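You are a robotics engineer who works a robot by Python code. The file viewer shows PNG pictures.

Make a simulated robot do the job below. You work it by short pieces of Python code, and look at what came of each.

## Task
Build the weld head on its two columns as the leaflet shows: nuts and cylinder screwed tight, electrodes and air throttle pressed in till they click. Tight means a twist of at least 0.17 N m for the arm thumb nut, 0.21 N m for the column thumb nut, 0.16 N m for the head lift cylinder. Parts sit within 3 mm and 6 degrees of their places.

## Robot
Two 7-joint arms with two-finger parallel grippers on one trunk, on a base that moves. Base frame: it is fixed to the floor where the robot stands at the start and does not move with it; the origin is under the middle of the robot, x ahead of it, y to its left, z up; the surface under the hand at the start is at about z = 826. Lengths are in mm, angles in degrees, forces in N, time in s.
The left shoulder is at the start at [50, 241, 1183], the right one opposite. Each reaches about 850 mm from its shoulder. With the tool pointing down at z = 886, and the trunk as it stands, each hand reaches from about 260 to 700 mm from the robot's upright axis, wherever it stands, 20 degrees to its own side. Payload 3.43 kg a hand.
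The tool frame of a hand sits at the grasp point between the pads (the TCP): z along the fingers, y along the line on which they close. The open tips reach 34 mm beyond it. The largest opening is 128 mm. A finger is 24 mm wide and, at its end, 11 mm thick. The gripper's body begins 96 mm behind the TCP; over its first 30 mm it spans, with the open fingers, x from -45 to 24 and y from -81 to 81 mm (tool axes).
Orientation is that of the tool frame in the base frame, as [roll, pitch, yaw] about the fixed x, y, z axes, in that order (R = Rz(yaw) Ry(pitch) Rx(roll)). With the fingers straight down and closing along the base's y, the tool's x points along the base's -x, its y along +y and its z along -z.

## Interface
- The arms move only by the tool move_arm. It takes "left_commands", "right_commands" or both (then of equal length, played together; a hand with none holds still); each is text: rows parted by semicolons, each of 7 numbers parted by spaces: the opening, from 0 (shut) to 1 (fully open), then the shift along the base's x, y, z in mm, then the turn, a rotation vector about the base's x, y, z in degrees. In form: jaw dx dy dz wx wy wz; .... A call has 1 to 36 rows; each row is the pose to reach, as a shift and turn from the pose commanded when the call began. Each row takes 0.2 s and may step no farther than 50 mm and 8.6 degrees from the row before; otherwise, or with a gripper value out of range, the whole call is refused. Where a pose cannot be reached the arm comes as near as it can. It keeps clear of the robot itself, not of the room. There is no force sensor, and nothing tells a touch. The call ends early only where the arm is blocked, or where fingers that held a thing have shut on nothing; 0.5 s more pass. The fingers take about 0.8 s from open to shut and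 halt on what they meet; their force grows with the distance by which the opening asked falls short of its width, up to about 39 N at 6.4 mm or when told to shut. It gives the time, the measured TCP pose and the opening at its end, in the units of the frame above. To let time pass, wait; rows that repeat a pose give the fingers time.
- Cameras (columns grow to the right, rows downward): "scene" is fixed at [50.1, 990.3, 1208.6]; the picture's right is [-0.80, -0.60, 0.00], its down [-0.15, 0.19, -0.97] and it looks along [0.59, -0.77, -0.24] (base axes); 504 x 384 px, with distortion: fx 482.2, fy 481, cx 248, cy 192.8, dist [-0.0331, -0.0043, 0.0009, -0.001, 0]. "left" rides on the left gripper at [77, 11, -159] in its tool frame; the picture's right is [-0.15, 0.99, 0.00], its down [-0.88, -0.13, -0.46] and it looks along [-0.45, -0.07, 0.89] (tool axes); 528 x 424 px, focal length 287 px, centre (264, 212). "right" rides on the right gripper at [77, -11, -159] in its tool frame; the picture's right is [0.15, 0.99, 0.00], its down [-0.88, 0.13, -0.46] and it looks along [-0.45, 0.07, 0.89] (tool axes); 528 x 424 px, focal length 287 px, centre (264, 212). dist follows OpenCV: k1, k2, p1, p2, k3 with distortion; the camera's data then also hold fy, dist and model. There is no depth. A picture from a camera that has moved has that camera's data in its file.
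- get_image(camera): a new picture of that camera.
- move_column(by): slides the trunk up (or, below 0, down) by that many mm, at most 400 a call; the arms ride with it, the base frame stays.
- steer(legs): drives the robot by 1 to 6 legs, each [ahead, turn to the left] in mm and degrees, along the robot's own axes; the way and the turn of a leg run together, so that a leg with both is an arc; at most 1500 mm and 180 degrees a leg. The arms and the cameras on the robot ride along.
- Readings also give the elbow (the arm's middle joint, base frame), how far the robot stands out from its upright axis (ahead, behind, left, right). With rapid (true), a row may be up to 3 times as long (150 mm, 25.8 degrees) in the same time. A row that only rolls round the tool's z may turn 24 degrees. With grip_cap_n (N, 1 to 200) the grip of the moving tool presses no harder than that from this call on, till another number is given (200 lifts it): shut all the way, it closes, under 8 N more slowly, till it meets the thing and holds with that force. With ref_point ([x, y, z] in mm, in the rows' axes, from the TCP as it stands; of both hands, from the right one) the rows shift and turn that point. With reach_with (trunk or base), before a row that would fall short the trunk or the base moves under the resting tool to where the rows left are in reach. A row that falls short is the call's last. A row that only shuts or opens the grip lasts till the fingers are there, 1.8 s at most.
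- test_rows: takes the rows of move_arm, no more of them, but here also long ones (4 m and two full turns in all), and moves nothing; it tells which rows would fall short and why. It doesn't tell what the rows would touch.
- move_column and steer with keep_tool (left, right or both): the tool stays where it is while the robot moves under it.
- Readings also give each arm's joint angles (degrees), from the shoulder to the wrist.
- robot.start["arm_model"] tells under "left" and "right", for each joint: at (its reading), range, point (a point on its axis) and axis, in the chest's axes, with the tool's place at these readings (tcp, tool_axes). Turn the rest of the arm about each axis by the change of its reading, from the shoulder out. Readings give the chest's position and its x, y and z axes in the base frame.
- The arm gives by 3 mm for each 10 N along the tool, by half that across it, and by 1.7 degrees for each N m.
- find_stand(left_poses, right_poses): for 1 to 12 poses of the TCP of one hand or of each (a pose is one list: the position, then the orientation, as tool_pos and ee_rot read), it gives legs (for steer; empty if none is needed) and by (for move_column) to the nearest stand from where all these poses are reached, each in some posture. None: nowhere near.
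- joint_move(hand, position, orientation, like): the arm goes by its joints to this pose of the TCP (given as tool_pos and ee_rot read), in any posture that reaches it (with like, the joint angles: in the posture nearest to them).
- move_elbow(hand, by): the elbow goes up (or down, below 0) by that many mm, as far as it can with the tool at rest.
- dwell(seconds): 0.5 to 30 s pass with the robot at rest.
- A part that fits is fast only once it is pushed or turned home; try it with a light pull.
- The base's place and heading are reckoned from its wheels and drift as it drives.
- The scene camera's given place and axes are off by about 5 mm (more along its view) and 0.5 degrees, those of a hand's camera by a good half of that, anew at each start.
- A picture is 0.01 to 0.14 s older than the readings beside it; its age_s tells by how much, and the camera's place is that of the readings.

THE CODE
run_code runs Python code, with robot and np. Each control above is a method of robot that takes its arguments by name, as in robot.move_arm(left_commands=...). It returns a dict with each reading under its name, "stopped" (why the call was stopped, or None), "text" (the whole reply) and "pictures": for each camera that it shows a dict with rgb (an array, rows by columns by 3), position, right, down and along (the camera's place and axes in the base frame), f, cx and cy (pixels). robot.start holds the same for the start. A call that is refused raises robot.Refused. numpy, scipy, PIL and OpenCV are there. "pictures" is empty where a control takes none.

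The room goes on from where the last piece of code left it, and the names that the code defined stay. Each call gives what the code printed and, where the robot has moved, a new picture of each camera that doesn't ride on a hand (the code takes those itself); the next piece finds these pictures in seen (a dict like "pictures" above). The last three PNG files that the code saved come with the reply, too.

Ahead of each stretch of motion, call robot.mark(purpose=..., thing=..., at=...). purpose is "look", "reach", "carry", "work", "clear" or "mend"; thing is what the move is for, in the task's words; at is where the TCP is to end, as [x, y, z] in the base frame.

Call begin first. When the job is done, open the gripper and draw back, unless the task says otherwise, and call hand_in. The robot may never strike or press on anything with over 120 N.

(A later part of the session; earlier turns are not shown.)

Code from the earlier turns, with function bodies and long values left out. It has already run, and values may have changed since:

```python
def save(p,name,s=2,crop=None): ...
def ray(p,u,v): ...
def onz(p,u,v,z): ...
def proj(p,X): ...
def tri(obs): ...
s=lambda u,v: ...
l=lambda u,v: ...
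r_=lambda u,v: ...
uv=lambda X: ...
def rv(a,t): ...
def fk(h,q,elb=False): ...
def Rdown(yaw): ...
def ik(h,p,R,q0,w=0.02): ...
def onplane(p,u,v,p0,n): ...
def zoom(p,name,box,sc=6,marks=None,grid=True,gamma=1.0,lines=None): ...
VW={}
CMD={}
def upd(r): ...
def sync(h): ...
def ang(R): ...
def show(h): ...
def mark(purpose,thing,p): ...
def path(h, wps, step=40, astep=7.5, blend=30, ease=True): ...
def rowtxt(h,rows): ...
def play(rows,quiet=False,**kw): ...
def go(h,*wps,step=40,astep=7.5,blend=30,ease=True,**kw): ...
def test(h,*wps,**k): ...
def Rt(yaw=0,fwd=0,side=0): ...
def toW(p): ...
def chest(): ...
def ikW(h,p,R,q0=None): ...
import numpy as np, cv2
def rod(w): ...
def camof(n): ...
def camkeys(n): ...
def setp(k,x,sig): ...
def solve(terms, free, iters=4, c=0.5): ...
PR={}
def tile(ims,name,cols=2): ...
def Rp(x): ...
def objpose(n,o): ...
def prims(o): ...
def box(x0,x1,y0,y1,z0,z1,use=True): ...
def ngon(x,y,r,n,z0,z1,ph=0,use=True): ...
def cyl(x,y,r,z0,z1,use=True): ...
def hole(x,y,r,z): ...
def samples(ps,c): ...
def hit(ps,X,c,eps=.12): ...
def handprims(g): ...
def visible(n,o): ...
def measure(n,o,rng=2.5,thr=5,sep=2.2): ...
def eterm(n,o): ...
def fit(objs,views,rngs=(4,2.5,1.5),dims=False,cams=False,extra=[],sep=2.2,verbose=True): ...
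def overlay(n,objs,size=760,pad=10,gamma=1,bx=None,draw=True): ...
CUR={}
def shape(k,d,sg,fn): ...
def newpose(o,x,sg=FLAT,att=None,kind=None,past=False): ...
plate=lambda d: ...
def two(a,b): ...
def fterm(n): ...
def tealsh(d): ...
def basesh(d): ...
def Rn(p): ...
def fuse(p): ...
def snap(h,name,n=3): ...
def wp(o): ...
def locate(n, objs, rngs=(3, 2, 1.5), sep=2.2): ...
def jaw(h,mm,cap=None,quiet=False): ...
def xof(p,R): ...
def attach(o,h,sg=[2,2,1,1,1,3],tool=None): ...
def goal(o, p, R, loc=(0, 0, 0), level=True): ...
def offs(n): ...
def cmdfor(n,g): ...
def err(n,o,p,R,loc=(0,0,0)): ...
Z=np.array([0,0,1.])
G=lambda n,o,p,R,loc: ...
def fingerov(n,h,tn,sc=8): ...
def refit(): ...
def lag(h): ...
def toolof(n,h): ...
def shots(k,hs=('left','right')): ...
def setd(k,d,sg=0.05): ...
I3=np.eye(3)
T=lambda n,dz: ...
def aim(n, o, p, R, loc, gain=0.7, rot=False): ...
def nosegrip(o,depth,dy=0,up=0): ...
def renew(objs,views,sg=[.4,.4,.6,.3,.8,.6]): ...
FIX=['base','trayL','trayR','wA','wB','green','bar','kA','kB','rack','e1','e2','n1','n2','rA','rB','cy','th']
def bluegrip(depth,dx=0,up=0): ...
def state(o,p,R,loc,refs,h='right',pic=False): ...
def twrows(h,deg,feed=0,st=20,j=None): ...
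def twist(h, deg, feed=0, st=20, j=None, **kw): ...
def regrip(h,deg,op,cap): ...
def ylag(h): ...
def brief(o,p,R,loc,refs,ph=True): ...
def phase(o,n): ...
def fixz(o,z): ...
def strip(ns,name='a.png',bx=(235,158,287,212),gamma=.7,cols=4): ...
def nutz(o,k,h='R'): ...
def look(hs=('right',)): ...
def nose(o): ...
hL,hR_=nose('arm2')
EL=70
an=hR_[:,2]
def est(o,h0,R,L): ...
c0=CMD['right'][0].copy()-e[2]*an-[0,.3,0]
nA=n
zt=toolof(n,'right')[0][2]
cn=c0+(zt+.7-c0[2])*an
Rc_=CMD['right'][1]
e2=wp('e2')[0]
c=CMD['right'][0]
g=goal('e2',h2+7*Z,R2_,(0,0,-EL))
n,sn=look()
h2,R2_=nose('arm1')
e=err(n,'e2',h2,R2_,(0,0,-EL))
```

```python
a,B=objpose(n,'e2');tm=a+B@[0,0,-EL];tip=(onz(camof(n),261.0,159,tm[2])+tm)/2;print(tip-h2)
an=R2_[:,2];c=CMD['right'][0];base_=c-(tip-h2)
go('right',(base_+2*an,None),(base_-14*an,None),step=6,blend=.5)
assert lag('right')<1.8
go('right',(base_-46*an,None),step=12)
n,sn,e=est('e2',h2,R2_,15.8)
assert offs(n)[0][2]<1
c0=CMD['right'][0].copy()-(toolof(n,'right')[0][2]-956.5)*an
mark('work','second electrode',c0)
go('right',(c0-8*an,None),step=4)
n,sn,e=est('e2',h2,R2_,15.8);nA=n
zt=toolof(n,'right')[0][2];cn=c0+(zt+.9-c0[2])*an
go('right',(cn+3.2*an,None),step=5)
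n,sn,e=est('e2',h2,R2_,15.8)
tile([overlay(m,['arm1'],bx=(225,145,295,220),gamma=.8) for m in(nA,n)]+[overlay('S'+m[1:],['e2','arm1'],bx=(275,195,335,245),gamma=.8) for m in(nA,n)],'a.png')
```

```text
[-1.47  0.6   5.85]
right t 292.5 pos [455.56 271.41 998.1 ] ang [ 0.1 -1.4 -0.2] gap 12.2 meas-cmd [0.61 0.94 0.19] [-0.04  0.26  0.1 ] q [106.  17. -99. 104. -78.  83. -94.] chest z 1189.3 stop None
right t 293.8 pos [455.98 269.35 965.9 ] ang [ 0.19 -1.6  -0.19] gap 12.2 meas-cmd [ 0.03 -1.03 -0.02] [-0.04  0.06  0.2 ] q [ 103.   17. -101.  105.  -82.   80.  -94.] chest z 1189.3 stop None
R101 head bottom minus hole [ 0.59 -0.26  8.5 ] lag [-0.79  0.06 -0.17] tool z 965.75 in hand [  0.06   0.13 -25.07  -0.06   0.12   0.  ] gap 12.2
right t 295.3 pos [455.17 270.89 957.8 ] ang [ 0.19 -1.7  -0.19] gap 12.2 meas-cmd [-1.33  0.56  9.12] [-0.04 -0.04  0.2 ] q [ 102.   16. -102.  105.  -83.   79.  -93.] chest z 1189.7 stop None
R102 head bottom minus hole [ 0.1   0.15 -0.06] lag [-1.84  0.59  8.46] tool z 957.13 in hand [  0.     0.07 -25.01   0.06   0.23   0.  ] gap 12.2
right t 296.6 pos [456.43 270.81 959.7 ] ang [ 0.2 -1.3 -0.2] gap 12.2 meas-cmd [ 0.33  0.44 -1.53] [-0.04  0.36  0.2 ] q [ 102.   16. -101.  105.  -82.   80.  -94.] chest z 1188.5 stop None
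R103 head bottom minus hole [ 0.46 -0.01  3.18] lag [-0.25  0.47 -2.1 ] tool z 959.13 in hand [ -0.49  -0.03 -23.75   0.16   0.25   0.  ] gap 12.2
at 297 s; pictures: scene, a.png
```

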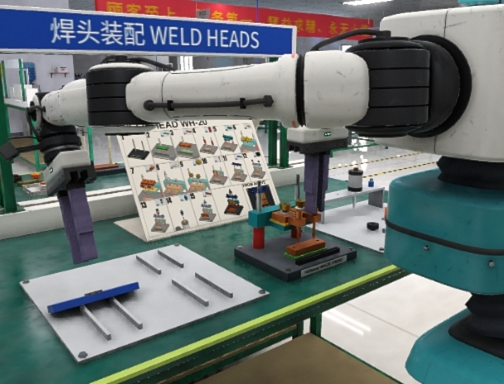

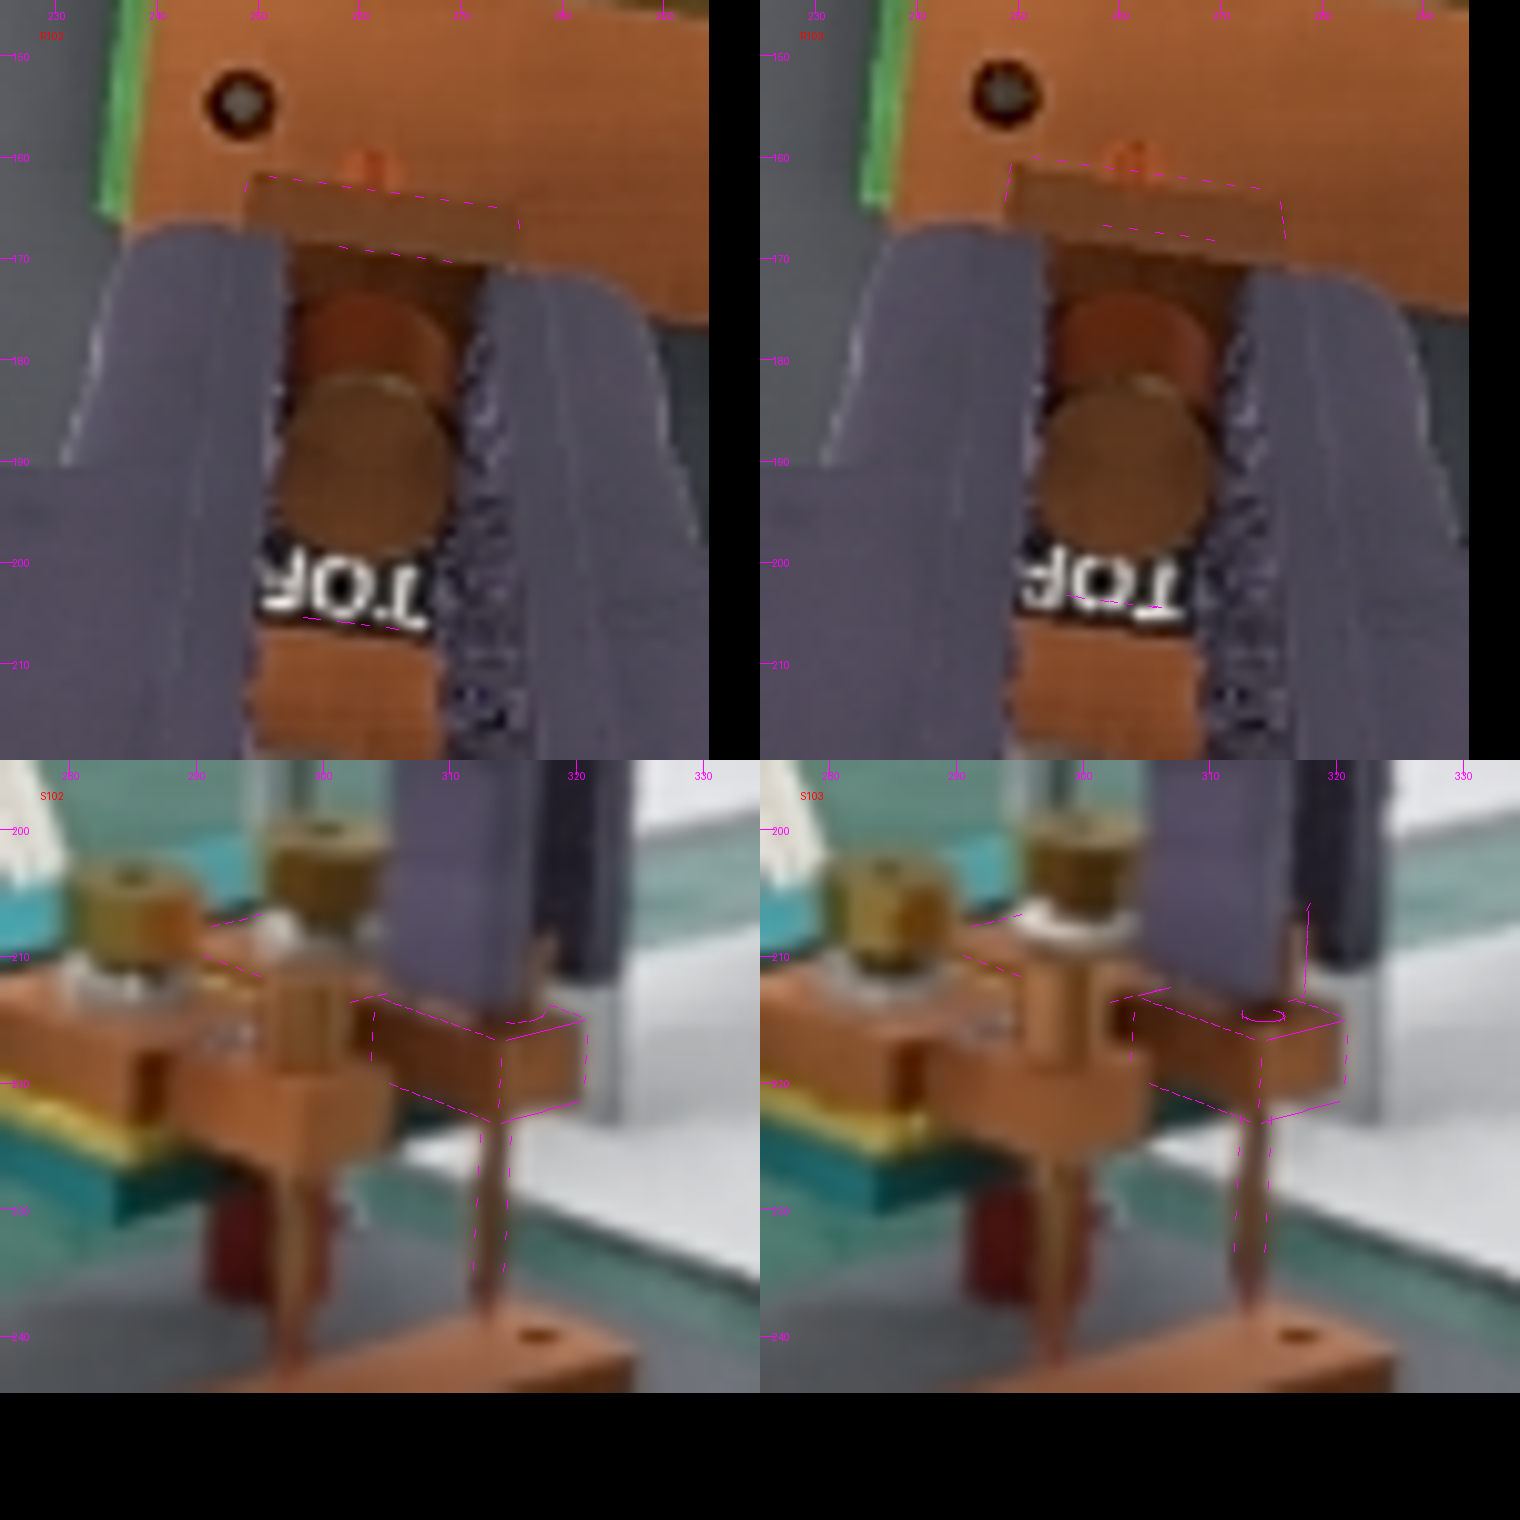

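```python
Rc_=CMD['right'][1]
mark('clear','second electrode',cn+[0,0,40])
play({'right':[(cn+1.2*an,Rc_,0),(cn-.6*an,Rc_,0),(cn-.6*an,Rc_,26/128)]})
newpose('e2',xof(h2+15.8*an,R2_),[.5,.5,1,1,1,0])
ka=wp('kA')[0];pa=PR[CUR['kA'][0]][5]
mark('reach','first column thumb nut',[*ka[:2],930])
go('right',([cn[0],cn[1],1005],None),([470,170,1000],Rt(pa),42),([*ka[:2],930],None),blend=25)
ln,n,sn=look(('left','right'));locate(n,FIX);locate(ln,['trayL','blue'])
setp('d:blue',[40,144,12,55,4.2,14.6,7.8,3],[.1,.1,.2,.05,.3,.5,.5,.5])
fit('blue',[ln,'L34','L11','L17','L3','L4','L21',sn],(1.5,1.5),dims=True)
p,R=wp('blue');print('low edge',p+R@[20,0,-12],'tray',PR[CUR['trayL'][0]])
renew(['arm1','arm2','teal','yellow'],[sn]);fit(['arm1','arm2','teal','e1','e2'],[sn],(2,1.5))
overlay(sn,['e1','e2','arm1','arm2','teal'],size=1200).save('a.png')
```

```text
right t 298.0 pos [456.9  270.62 957.7 ] ang [ 0.19 -1.7  -0.19] gap 25.9 meas-cmd [0.67 0.26 0.27] [-0.04 -0.04  0.2 ] q [ 103.   16. -102.  105.  -82.   79.  -94.] chest z 1187.4 stop None
right t 300.6 pos [490.74  26.72 929.7 ] ang [-1.2  0.  -0.1] gap 41.4 meas-cmd [ 0.11 -0.21 -0.3 ] [-0.1   0.    0.21] q [ 100.   56. -107.  112.  -88.   80. -125.] chest z 1187.9 stop None
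R104 view corr [-0.09 -0.1  -0.7   0.02 -0.06 -0.02] sd [0.1  0.12 0.07 0.03 0.06 0.02] [(29, 0.44), (15, 0.09), (19, 0.27), (4, 0.22), (48, 0.17), (62, 0.14), (24, 0.39)]
   true-cmd [-1.03  0.38 -0.87] [-0.01 -0.11  0.15] read-true [ 1.15 -0.58  0.57] pic-true [-0.96  0.78  0.83]
L104 view corr [-0.2   0.55  0.05  0.05 -0.02 -0.01] sd [0.13 0.12 0.15 0.06 0.06 0.05] [(18, 0.17), (121, 0.27)]
   true-cmd [1.07 0.45 0.21] [ 0.   -0.24  0.29] read-true [-0.61 -0.08 -0.1 ] pic-true [ 1.02 -1.02  0.01]
L104/blue:118,0.24 L34/blue:118,0.23 L11/blue:105,0.27 L17/blue:98,0.28 L3/blue:118,0.23 L21/blue:59,0.32 S104/blue:48,0.16
  d:blue [ 39.86 143.75  11.78  54.98   4.12  14.7    7.82   3.17] sd [0.07 0.06 0.11 0.04 0.04 0.05 0.06 0.13]
  o:blue_11 [533.34 712.55 842.74  -0.19  24.42  -1.16] sd [0.04 0.03 0.07 0.07 0.25 0.05]
low edge [546.59 712.24 823.54] tray [543.8  622.48 823.74  -0.01  -0.01  -0.22]
S104/arm1:63,0.53 S104/arm2:86,0.30 S104/teal:72,0.26 S104/e1:53,0.50 S104/e2:52,0.42
  o:arm1_122 [497.77 271.14 917.64  -0.2   -2.2    0.27] sd [0.35 0.36 0.28 0.29 0.48 0.51]
  o:arm2_123 [498.07 314.59 917.79  -0.19  -1.99  -0.98] sd [0.33 0.32 0.23 0.29 0.38 0.47]
  o:e1_112 [455.83 315.49 932.05   0.16  -2.43   0.  ] sd [0.4  0.4  0.3  0.78 0.78 0.  ]
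  o:e2_121 [455.74 271.25 932.26  -0.46  -1.19  -0.  ] sd [0.39 0.4  0.35 0.79 0.76 0.  ]
  o:teal_124 [542.1  292.36 918.74  -0.18  -1.05  -0.32] sd [0.35 0.33 0.25 0.21 0.4  0.35]
at 301 s; pictures: scene, a.png
```

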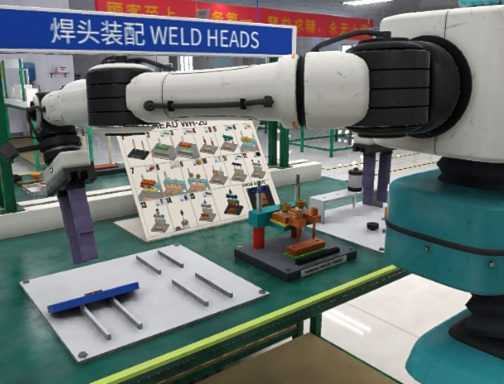

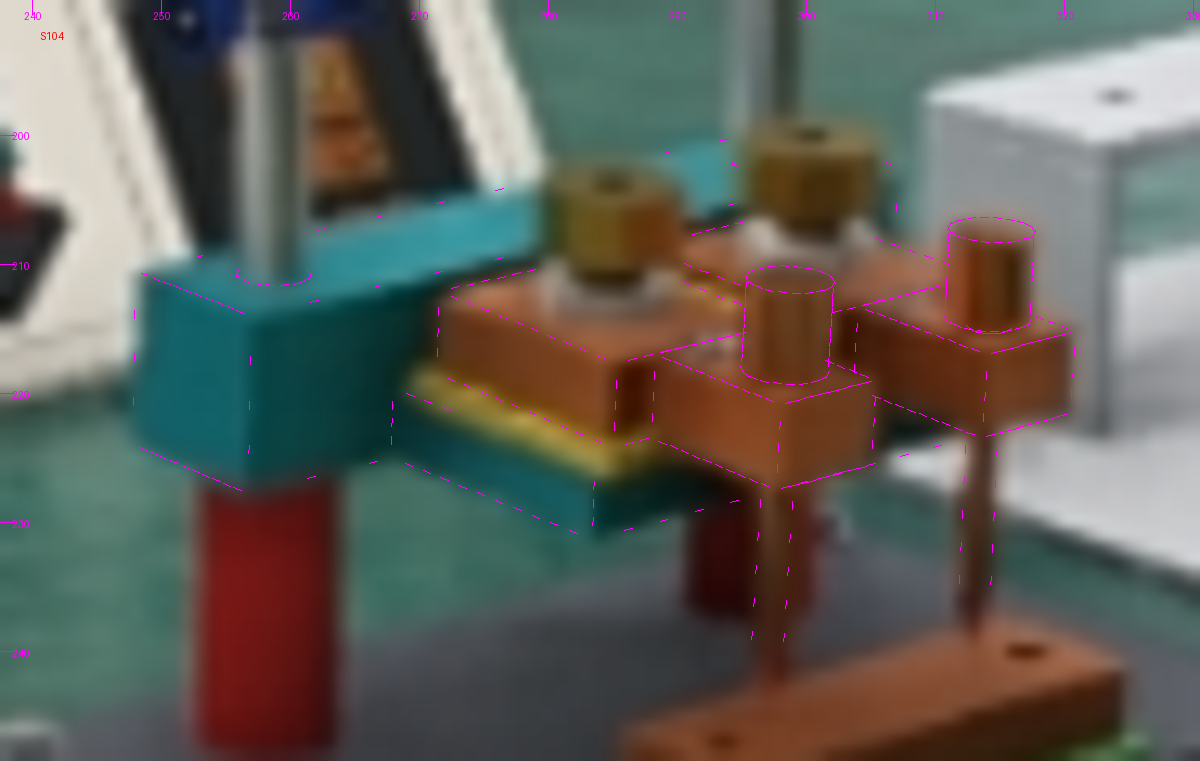

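```python
g=bluegrip(5.6,-.6)
mark('reach','blue top plate',g[0])
go('left',cmdfor(ln,g),step=18)
ln,sn=look(('left',));locate(ln,['trayL','blue']);a,B=toolof(ln,'left');p,R=wp('blue');print(R.T@(a-p))
tile([overlay(ln,['blue'],pad=20),fingerov(sn,'left',ln)],'a.png')
```

```text
left t 302.0 pos [544.28 711.13 871.2 ] ang [-91.65  24.39   0.68] gap 46.6 meas-cmd [ 0.2  -0.83  1.2 ] [ 0.17 -0.26 -0.13] q [  80.   44.  -93.   52.   93. -102.  -83.] chest z 1188.9 stop None
L105 view corr [0.95 0.18 0.02 0.01 0.   0.01] sd [0.11 0.06 0.18 0.06 0.06 0.05] [(13, 0.15), (108, 0.33)]
   true-cmd [1.76 0.26 1.03] [ 0.19 -0.31 -0.15] read-true [-1.56 -1.09  0.17] pic-true [-0.35  0.74 -0.2 ]
[-0.31 -0.18 30.93]
at 302 s; pictures: scene, a.png
```

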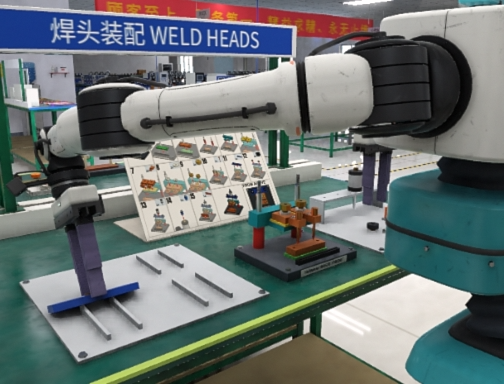

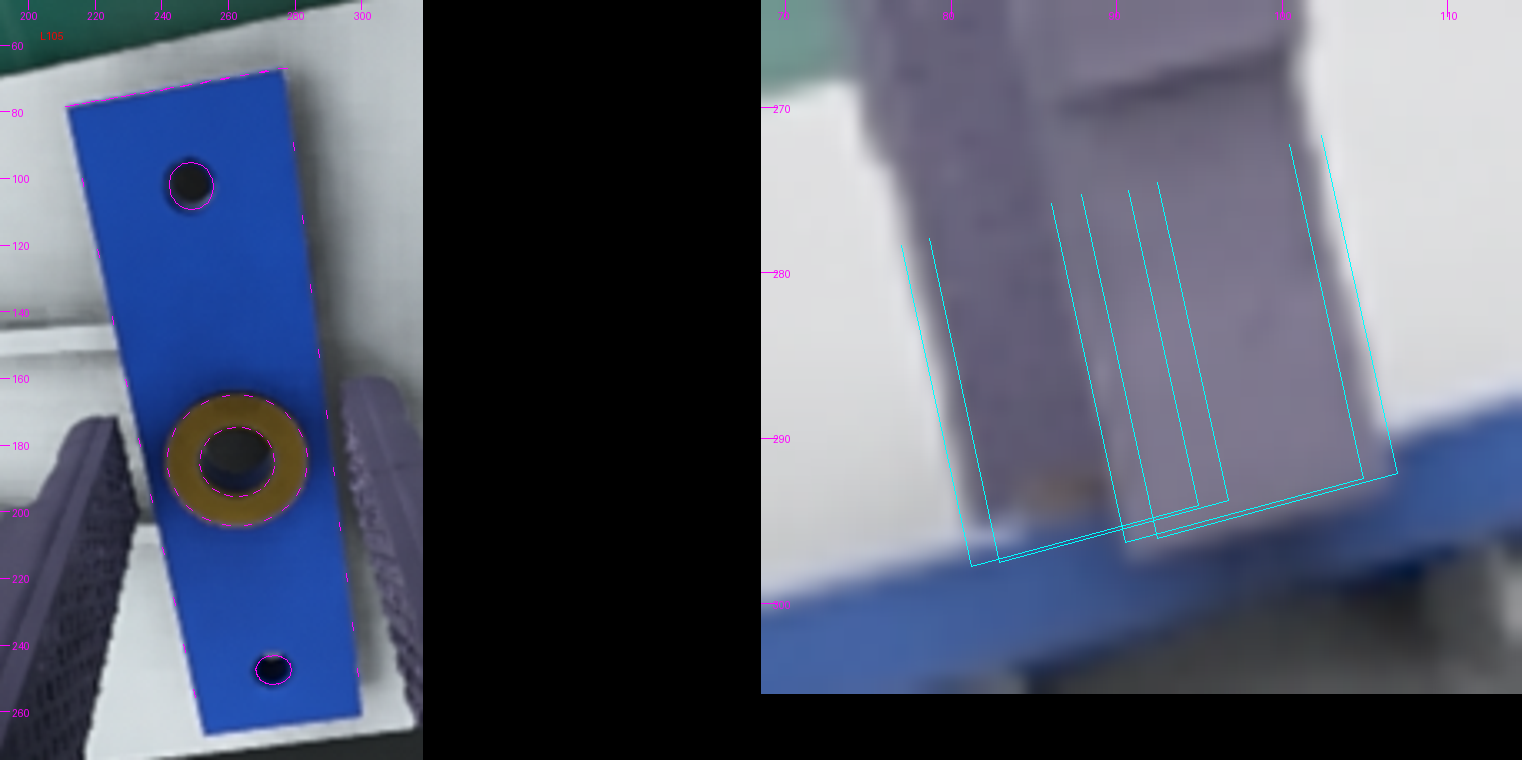

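```python
c,Rc_=CMD['left'];d=-.5*R[:,2]
play({'left':[(c+d,Rc_,0),(c+d,Rc_,0)]},grip_cap_n=200)
attach('blue','left',[1,.7,1,1.5,1.5,1.5],tool=(a+2*d,B))
bp,bR=wp('base');ctop=bp+146.5*Z;ctop[:2]=[542.3,292.6]
mark('carry','blue top plate',[*ctop[:2],1002])
go('left',(c+[6,-3,40],Rt(-91.2)*0+rod([0,20,0])@Rt(-91)),step=18)
ln,sn=look(('left',));locate(ln,['trayL']);fit('blue',[ln,sn])
tile([overlay(ln,['blue'],pad=20),overlay(sn,['blue'],pad=20)],'a.png')
```

```text
left t 303.1 pos [544.04 711.27 870.8 ] ang [-91.54  24.49   0.54] gap 39.7 meas-cmd [ 0.16 -0.69  1.26] [ 0.08 -0.16 -0.03] q [  80.   44.  -93.   52.   93. -102.  -84.] chest z 1188.8 stop None
blue in hand [  0.01   0.27 -29.93  -0.35   0.07  90.32]
left t 304.8 pos [551.65 708.59 910.7 ] ang [-91.17  20.11  -0.1 ] gap 39.7 meas-cmd [ 1.57 -0.37  0.7 ] [-0.16  0.11 -0.16] q [  86.   48.  -94.   59.   95. -102.  -80.] chest z 1188.9 stop None
L106 view corr [-0.4   0.5  -0.15  0.03  0.03  0.  ] sd [0.24 0.15 0.26 0.07 0.06 0.05] [(16, 0.1)]
   true-cmd [ 2.    0.06 -0.01] [-0.18  0.21 -0.13] read-true [-0.43 -0.43  0.71] pic-true [ 1.24 -0.58 -0.41]
L106/blue:102,0.58 S106/blue:41,0.09
  o:blue_126 [ -0.02   0.16 -30.41  -0.1   -0.06  90.11] sd [0.06 0.07 0.17 0.16 0.62 0.1 ]
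at 305 s; pictures: scene, a.png
```

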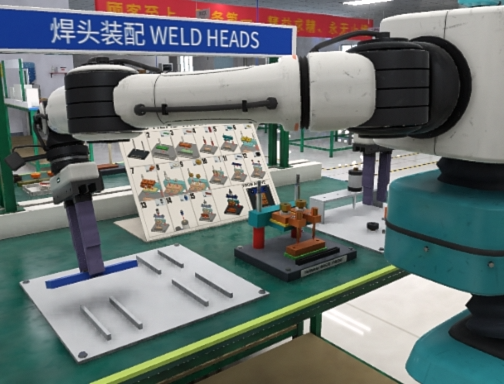

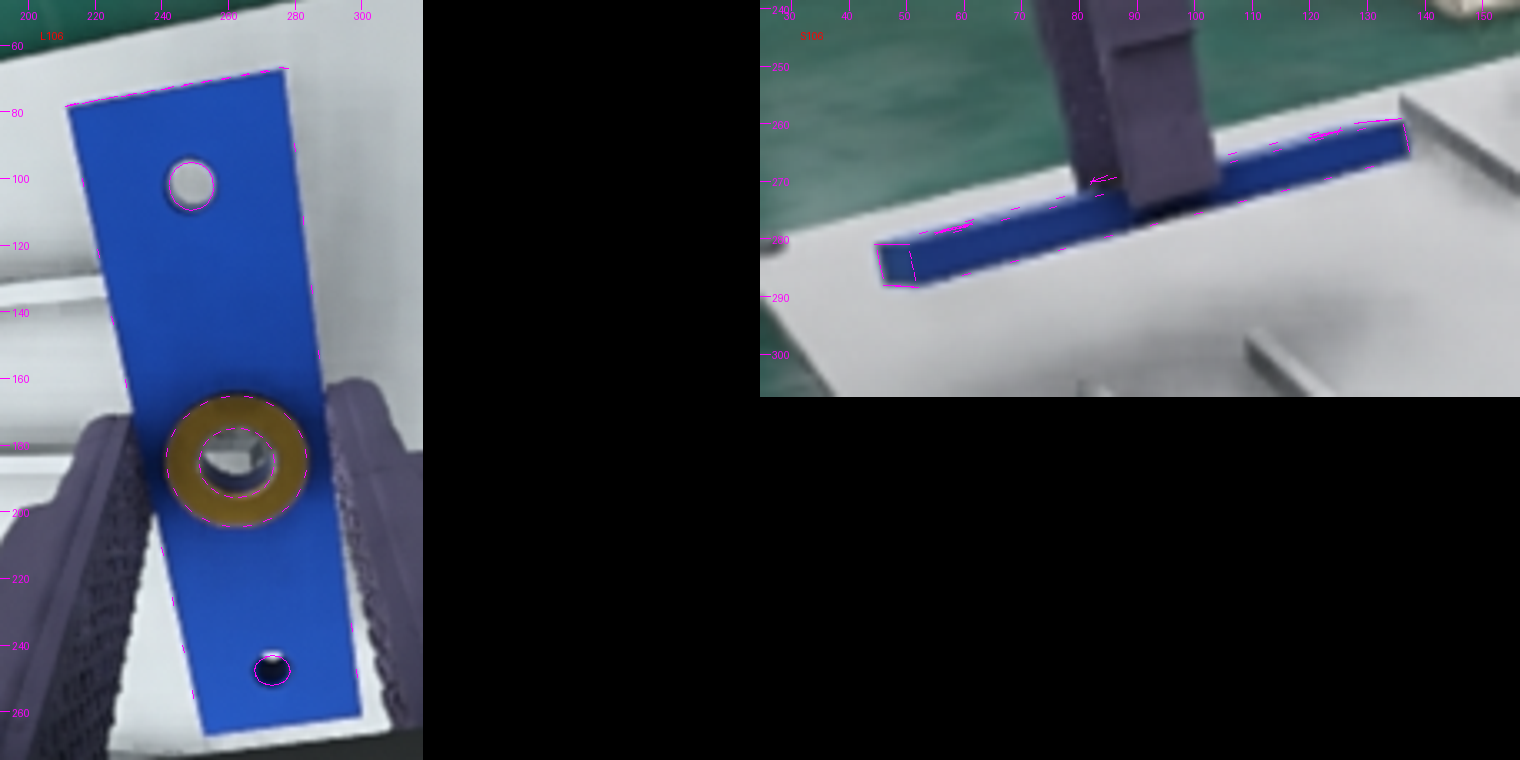

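```python
g=goal('blue',ctop+5*Z,bR,(0,0,-12));c=CMD['left'][0]
go('left',([548,500,1055],g[1]),([*g[0][:2],1055],g[1]),g,blend=40,step=32,astep=5)
ln,sn=look(('left',));locate(ln,FIX+['arm1','arm2','n1','n2','e1','e2','teal']);fit('blue',[ln,sn]);e=err(ln,'blue',ctop,bR,(0,0,-12))
cL=ctop+bR@[0,55,0];cR=ctop+bR@[0,-55,0];print(proj(camof(ln),[cL,cR]))
tile([overlay(ln,['blue','base','teal'],bx=(140,50,380,290),gamma=.7),overlay(sn,['blue','base'],bx=(240,150,320,205)),overlay(ln,['blue'],bx=(229,82,269,122),gamma=.7),overlay(ln,['blue'],bx=(253,227,293,267),gamma=.7)],'a.png')
```

```text
left t 308.7 pos [ 543.28  292.44 1031.9 ] ang [-90.4   0.3   0.3] gap 39.7 meas-cmd [ 1.1  -0.08  0.1 ] [ 0.19  0.22 -0.12] q [ 97.  10. -85.  79.  96. -98. -20.] chest z 1189.0 stop None
L107 view corr [-1.06  0.2  -0.48 -0.03 -0.03 -0.07] sd [0.15 0.13 0.26 0.05 0.05 0.05] [(49, 0.62), (22, 0.33), (49, 0.48), (61, 0.42), (54, 0.55), (39, 0.72), (31, 0.5), (33, 0.25)]
   true-cmd [-0.26  0.29 -0.89] [ 0.08  0.17 -0.12] read-true [ 1.36 -0.37  0.99] pic-true [ 0.77 -0.03 -0.04]
L107/blue:100,0.54 S107/blue:45,0.24
  o:blue_126 [ -0.39   0.18 -29.18   0.28   0.45  90.27] sd [0.06 0.07 0.18 0.19 0.73 0.1 ]
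   blue minus target [-0.46  0.8   5.35] [0.46 0.68 0.03]
[[250.64 100.11]
 [273.36 237.25]]
at 309 s; pictures: scene, a.png
```

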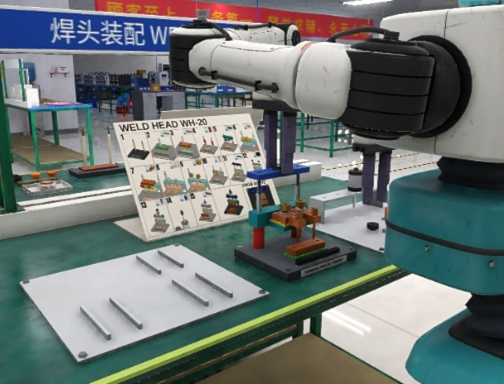

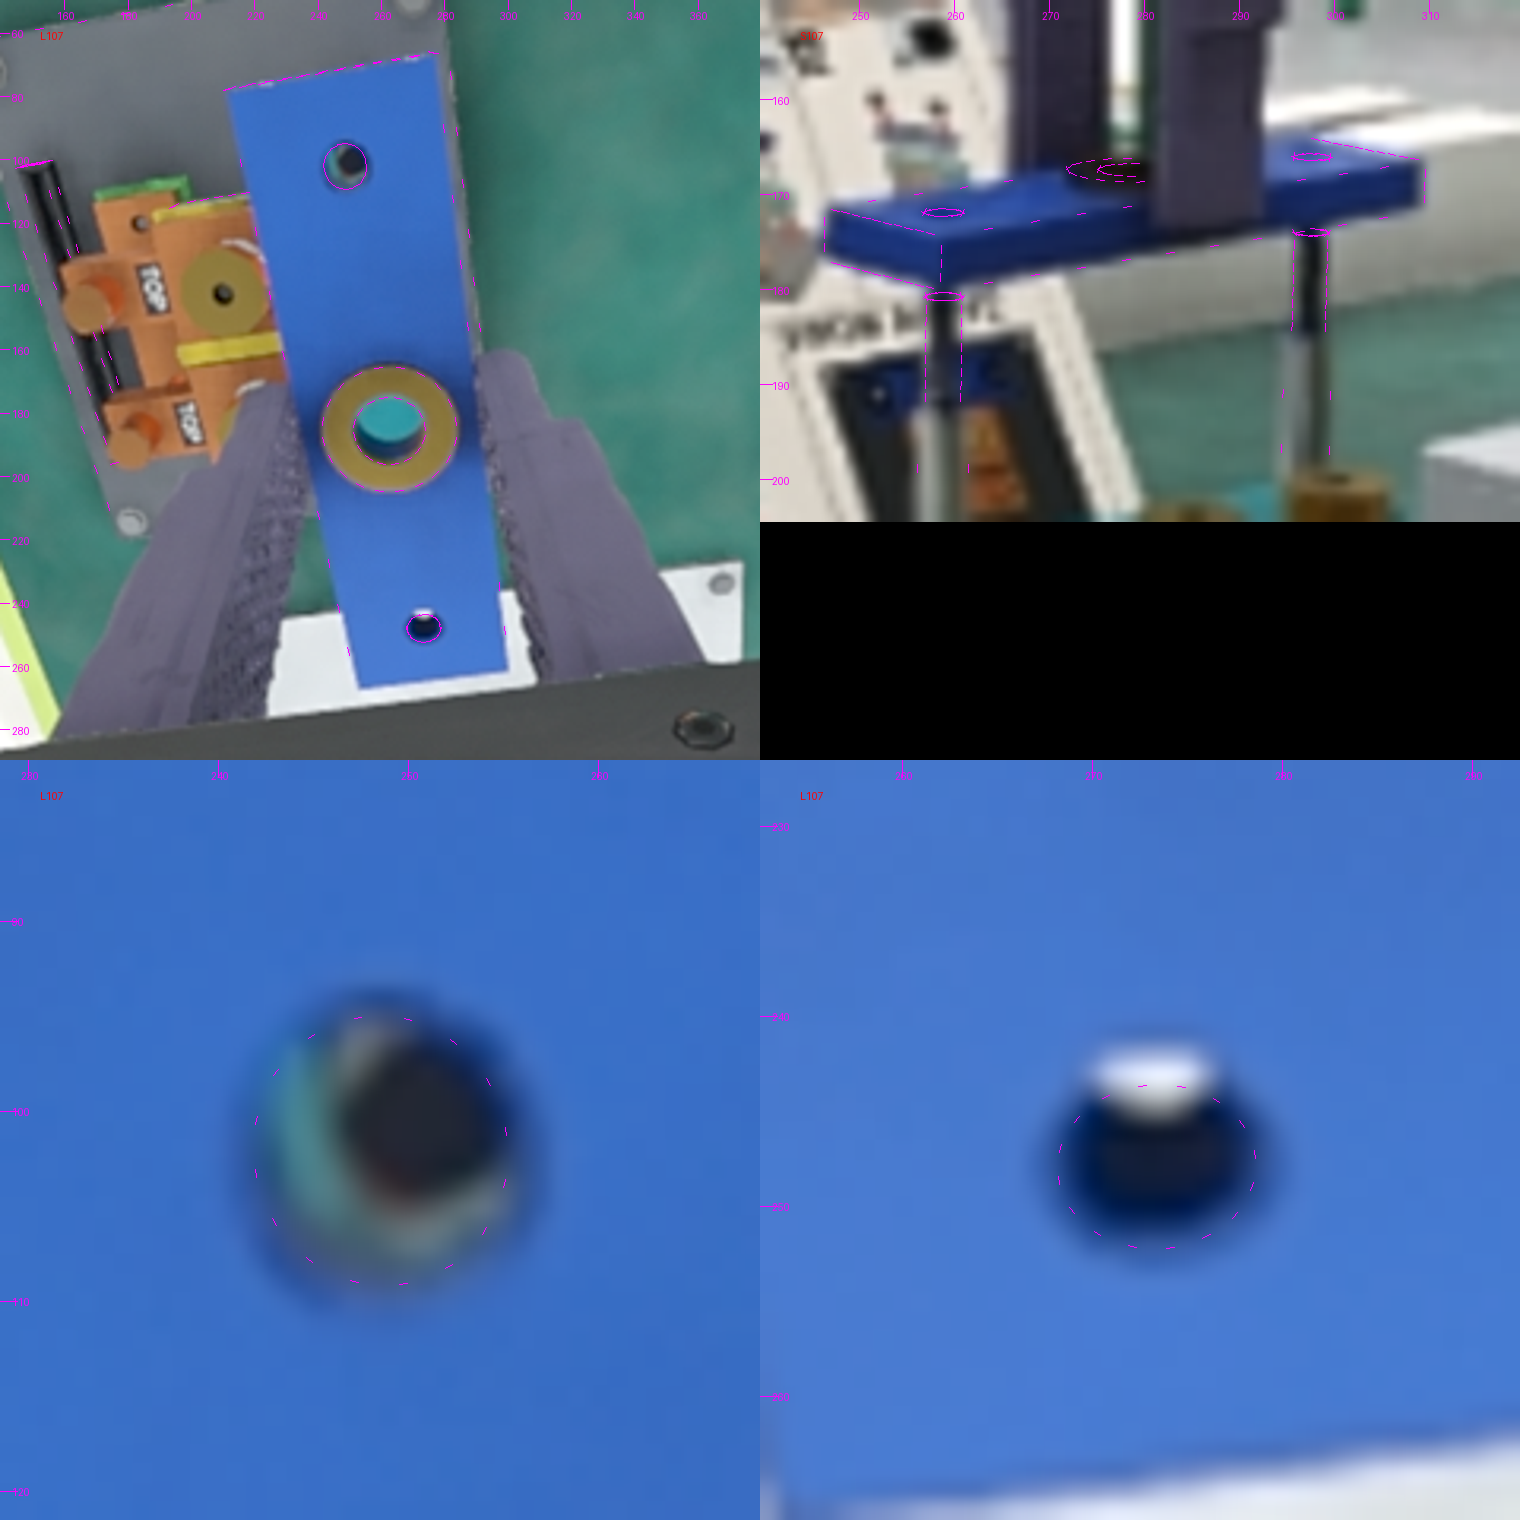

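```python
setp('d:blue',[40,144,12,55,4.8,14.7,7.9,3.1],[.1,.1,.1,.05,.1,.3,.3,.3])
fit('blue',[ln,sn,'L106'],(1.5,1.5),dims=True);e=err(ln,'blue',ctop,bR,(0,0,-12))
go('left',aim(ln,'blue',ctop+2*Z,bR,(0,0,-12)),aim(ln,'blue',ctop-5*Z,bR,(0,0,-12)),step=4,blend=.5)
LR=FIX+['arm1','arm2','n1','n2','e1','e2','teal']
ln,sn=look(('left',));locate(ln,LR);fit('blue',[ln,sn],(3,2,1.5));e=err(ln,'blue',ctop,bR,(0,0,-12))
assert e[2]<-3.5
go('left',(CMD['left'][0]+[0,0,-18.5-(e[2]+5)],None),step=8)
ln,sn=look(('left',));locate(ln,LR);fit('blue',[ln,sn],(3,2,1.5));e=err(ln,'blue',ctop,bR,(0,0,-12))
tile([overlay(ln,['blue','base','teal'],bx=(140,50,380,290),gamma=.7),overlay(sn,['blue','base'],bx=(240,160,320,215))],'a.png')
```

```text
L107/blue:85,0.43 S107/blue:44,0.30 L106/blue:84,0.52
  d:blue [ 39.94 143.97  11.97  55.01   4.58  15.02   8.15   2.96] sd [0.09 0.1  0.1  0.05 0.06 0.06 0.1  0.21]
  o:blue_126 [ -0.31   0.23 -29.34   0.55   0.61  90.3 ] sd [0.1  0.05 0.21 0.19 0.65 0.07]
   blue minus target [-0.44  0.77  5.19] [0.73 0.84 0.06]
left t 310.1 pos [ 542.85  291.71 1021.3 ] ang [-90.4   0.3   0.3] gap 39.7 meas-cmd [ 0.36 -0.27 -0.31] [ 0.19  0.22 -0.12] q [ 97.  10. -87.  80.  96. -96. -20.] chest z 1189.0 stop None
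L108 view corr [-0.85  0.08 -0.45 -0.04 -0.07  0.02] sd [0.13 0.13 0.25 0.05 0.05 0.05] [(47, 0.71), (22, 0.49), (46, 0.36), (64, 0.47), (57, 0.44), (4, 0.4), (37, 0.79), (42, 0.49), (31, 0.24)]
   true-cmd [-0.09 -0.19 -1.13] [ 0.08  0.13 -0.02] read-true [ 0.45 -0.09  0.83] pic-true [ 1.24 -0.08  0.07]
L108/blue:83,0.33 S108/blue:46,0.34
  o:blue_126 [ -0.46   0.27 -29.13   0.6    0.4   90.37] sd [0.1  0.07 0.21 0.19 0.72 0.1 ]
   blue minus target [ 0.14 -0.08 -5.04] [0.78 0.59 0.24]
left t 311.4 pos [ 542.51  291.83 1003.  ] ang [-90.4   0.3   0.3] gap 39.7 meas-cmd [ 0.02 -0.16 -0.15] [ 0.19  0.22 -0.12] q [ 95.  10. -88.  80.  94. -94. -20.] chest z 1189.0 stop None
L109 view corr [-1.36  0.78 -0.65  0.03 -0.03  0.  ] sd [0.09 0.09 0.22 0.05 0.04 0.04] [(85, 0.82), (21, 0.62), (38, 0.4), (78, 0.51), (53, 0.4), (38, 0.81), (42, 0.59), (32, 0.31)]
   true-cmd [-0.17 -0.27 -1.31] [ 0.1   0.12 -0.05] read-true [0.19 0.11 1.16] pic-true [ 2.54 -1.68  0.13]
L109/blue:77,0.32 S109/blue:52,0.43
  o:blue_126 [ -0.16   0.18 -29.57   0.5    0.4   90.18] sd [0.1  0.07 0.22 0.23 0.67 0.11]
   blue minus target [ -0.02  -0.47 -24.12] [0.7  0.58 0.01]
at 311 s; pictures: scene, a.png
```

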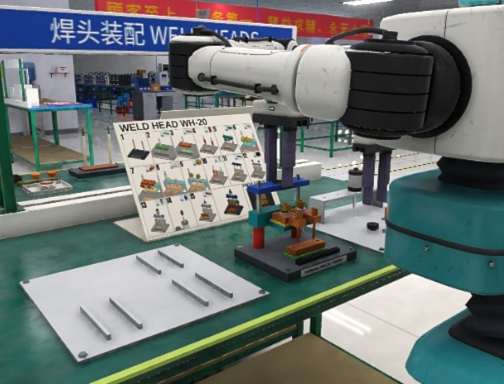

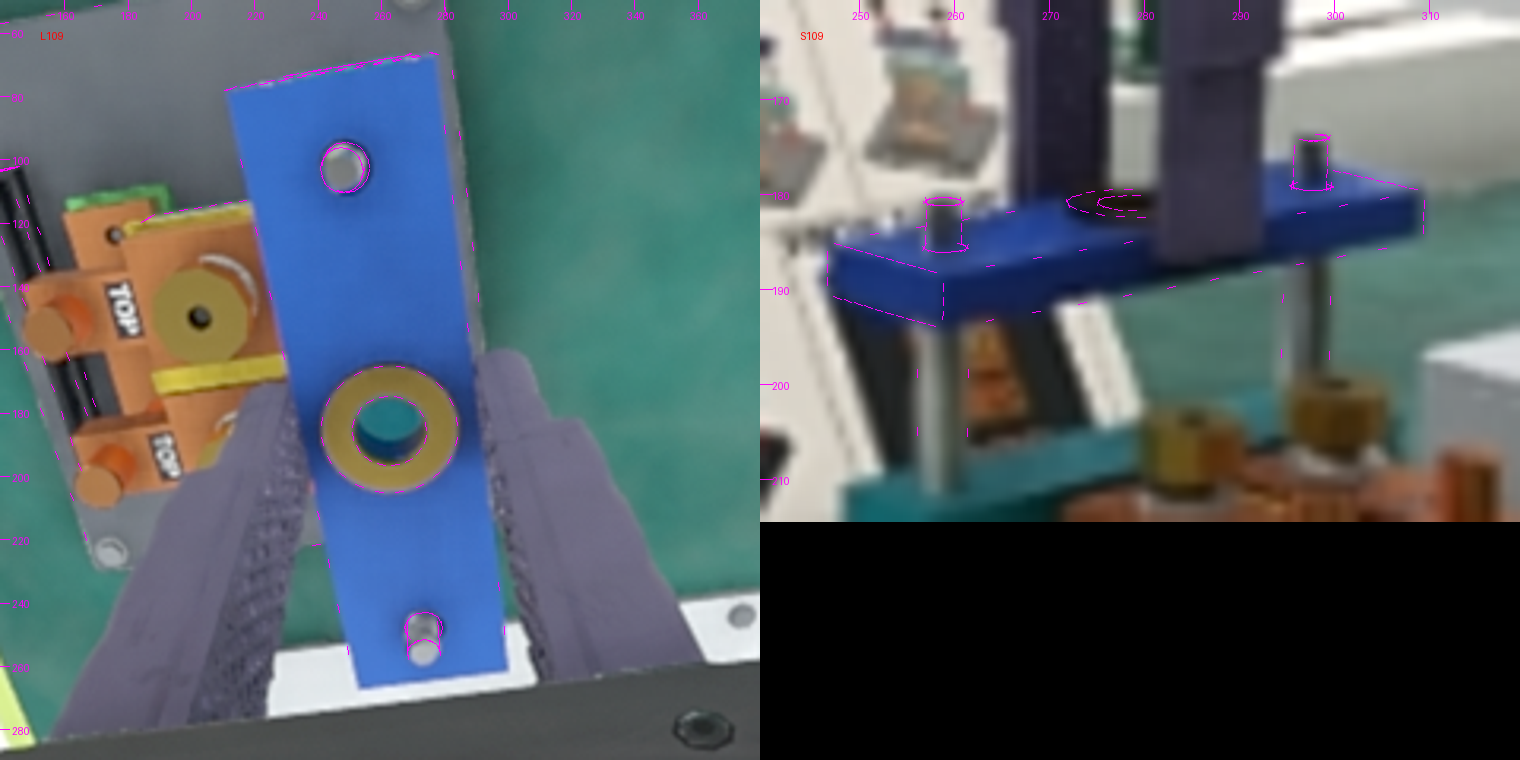

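```python
c,Rc_=CMD['left'];c=c-1.3*Z
play({'left':[(c,Rc_,0),(c,Rc_,0)]})
pk=np.array([530,560,1085.]);mark('clear','blue top plate',pk)
jaw('left',56,quiet=True)
newpose('blue',[542.3,292.5,972,0,0,-.17],[.4,.4,1,.3,1,.4])
w=[(c+[0,0,50],None),(pk,Rt(-90,42),128)];test('left',*w)
go('left',*w,blend=22)
ln,n,sn=look(('left','right'));locate(ln,LR);fit('blue',[ln,sn])
save(VW[ln],'a.png',2.5);tile([overlay(ln,['blue','base','teal']),overlay(sn,['blue','base'],bx=(240,160,320,215))],'b.png')
```

```text
left t 312.1 pos [ 542.6  290.3 1001.4] ang [-90.4   0.3   0.3] gap 39.7 meas-cmd [ 0.11 -1.68 -0.45] [ 0.19  0.22 -0.12] q [ 95.  10. -88.  80.  94. -94. -20.] chest z 1189.0 stop None
every row is in reach
left t 315.4 pos [ 530.56  560.5  1085.3 ] ang [-90.15   0.13 -41.8 ] gap 127.9 meas-cmd [0.56 0.5  0.3 ] [ 0.2 -0.  -0.2] q [ 81.  67. -65.  90. 125. -89. -63.] chest z 1188.6 stop None
L110 view corr [-0.79  0.78 -0.01  0.08  0.01 -0.03] sd [0.19 0.21 0.23 0.03 0.04 0.03] [(153, 0.65), (12, 0.18), (29, 0.32), (24, 0.45), (59, 0.25), (28, 0.8), (13, 0.96), (31, 0.4), (21, 0.27), (63, 0.62), (44, 0.31), (73, 0.34), (36, 0.36), (18, 0.39), (52, 0.43), (43, 0.44), (58, 0.38)]
   true-cmd [ 0.    1.58 -0.15] [ 0.24  0.01 -0.18] read-true [ 0.56 -1.08  0.45] pic-true [ 1.02 -0.48 -0.43]
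L110/blue:89,0.30 S110/blue:58,0.33
  o:blue_127 [542.78 292.4  970.2    0.16  -0.13  -0.14] sd [0.15 0.27 0.16 0.12 0.51 0.17]
at 315 s; pictures: scene, a.png, b.png
```

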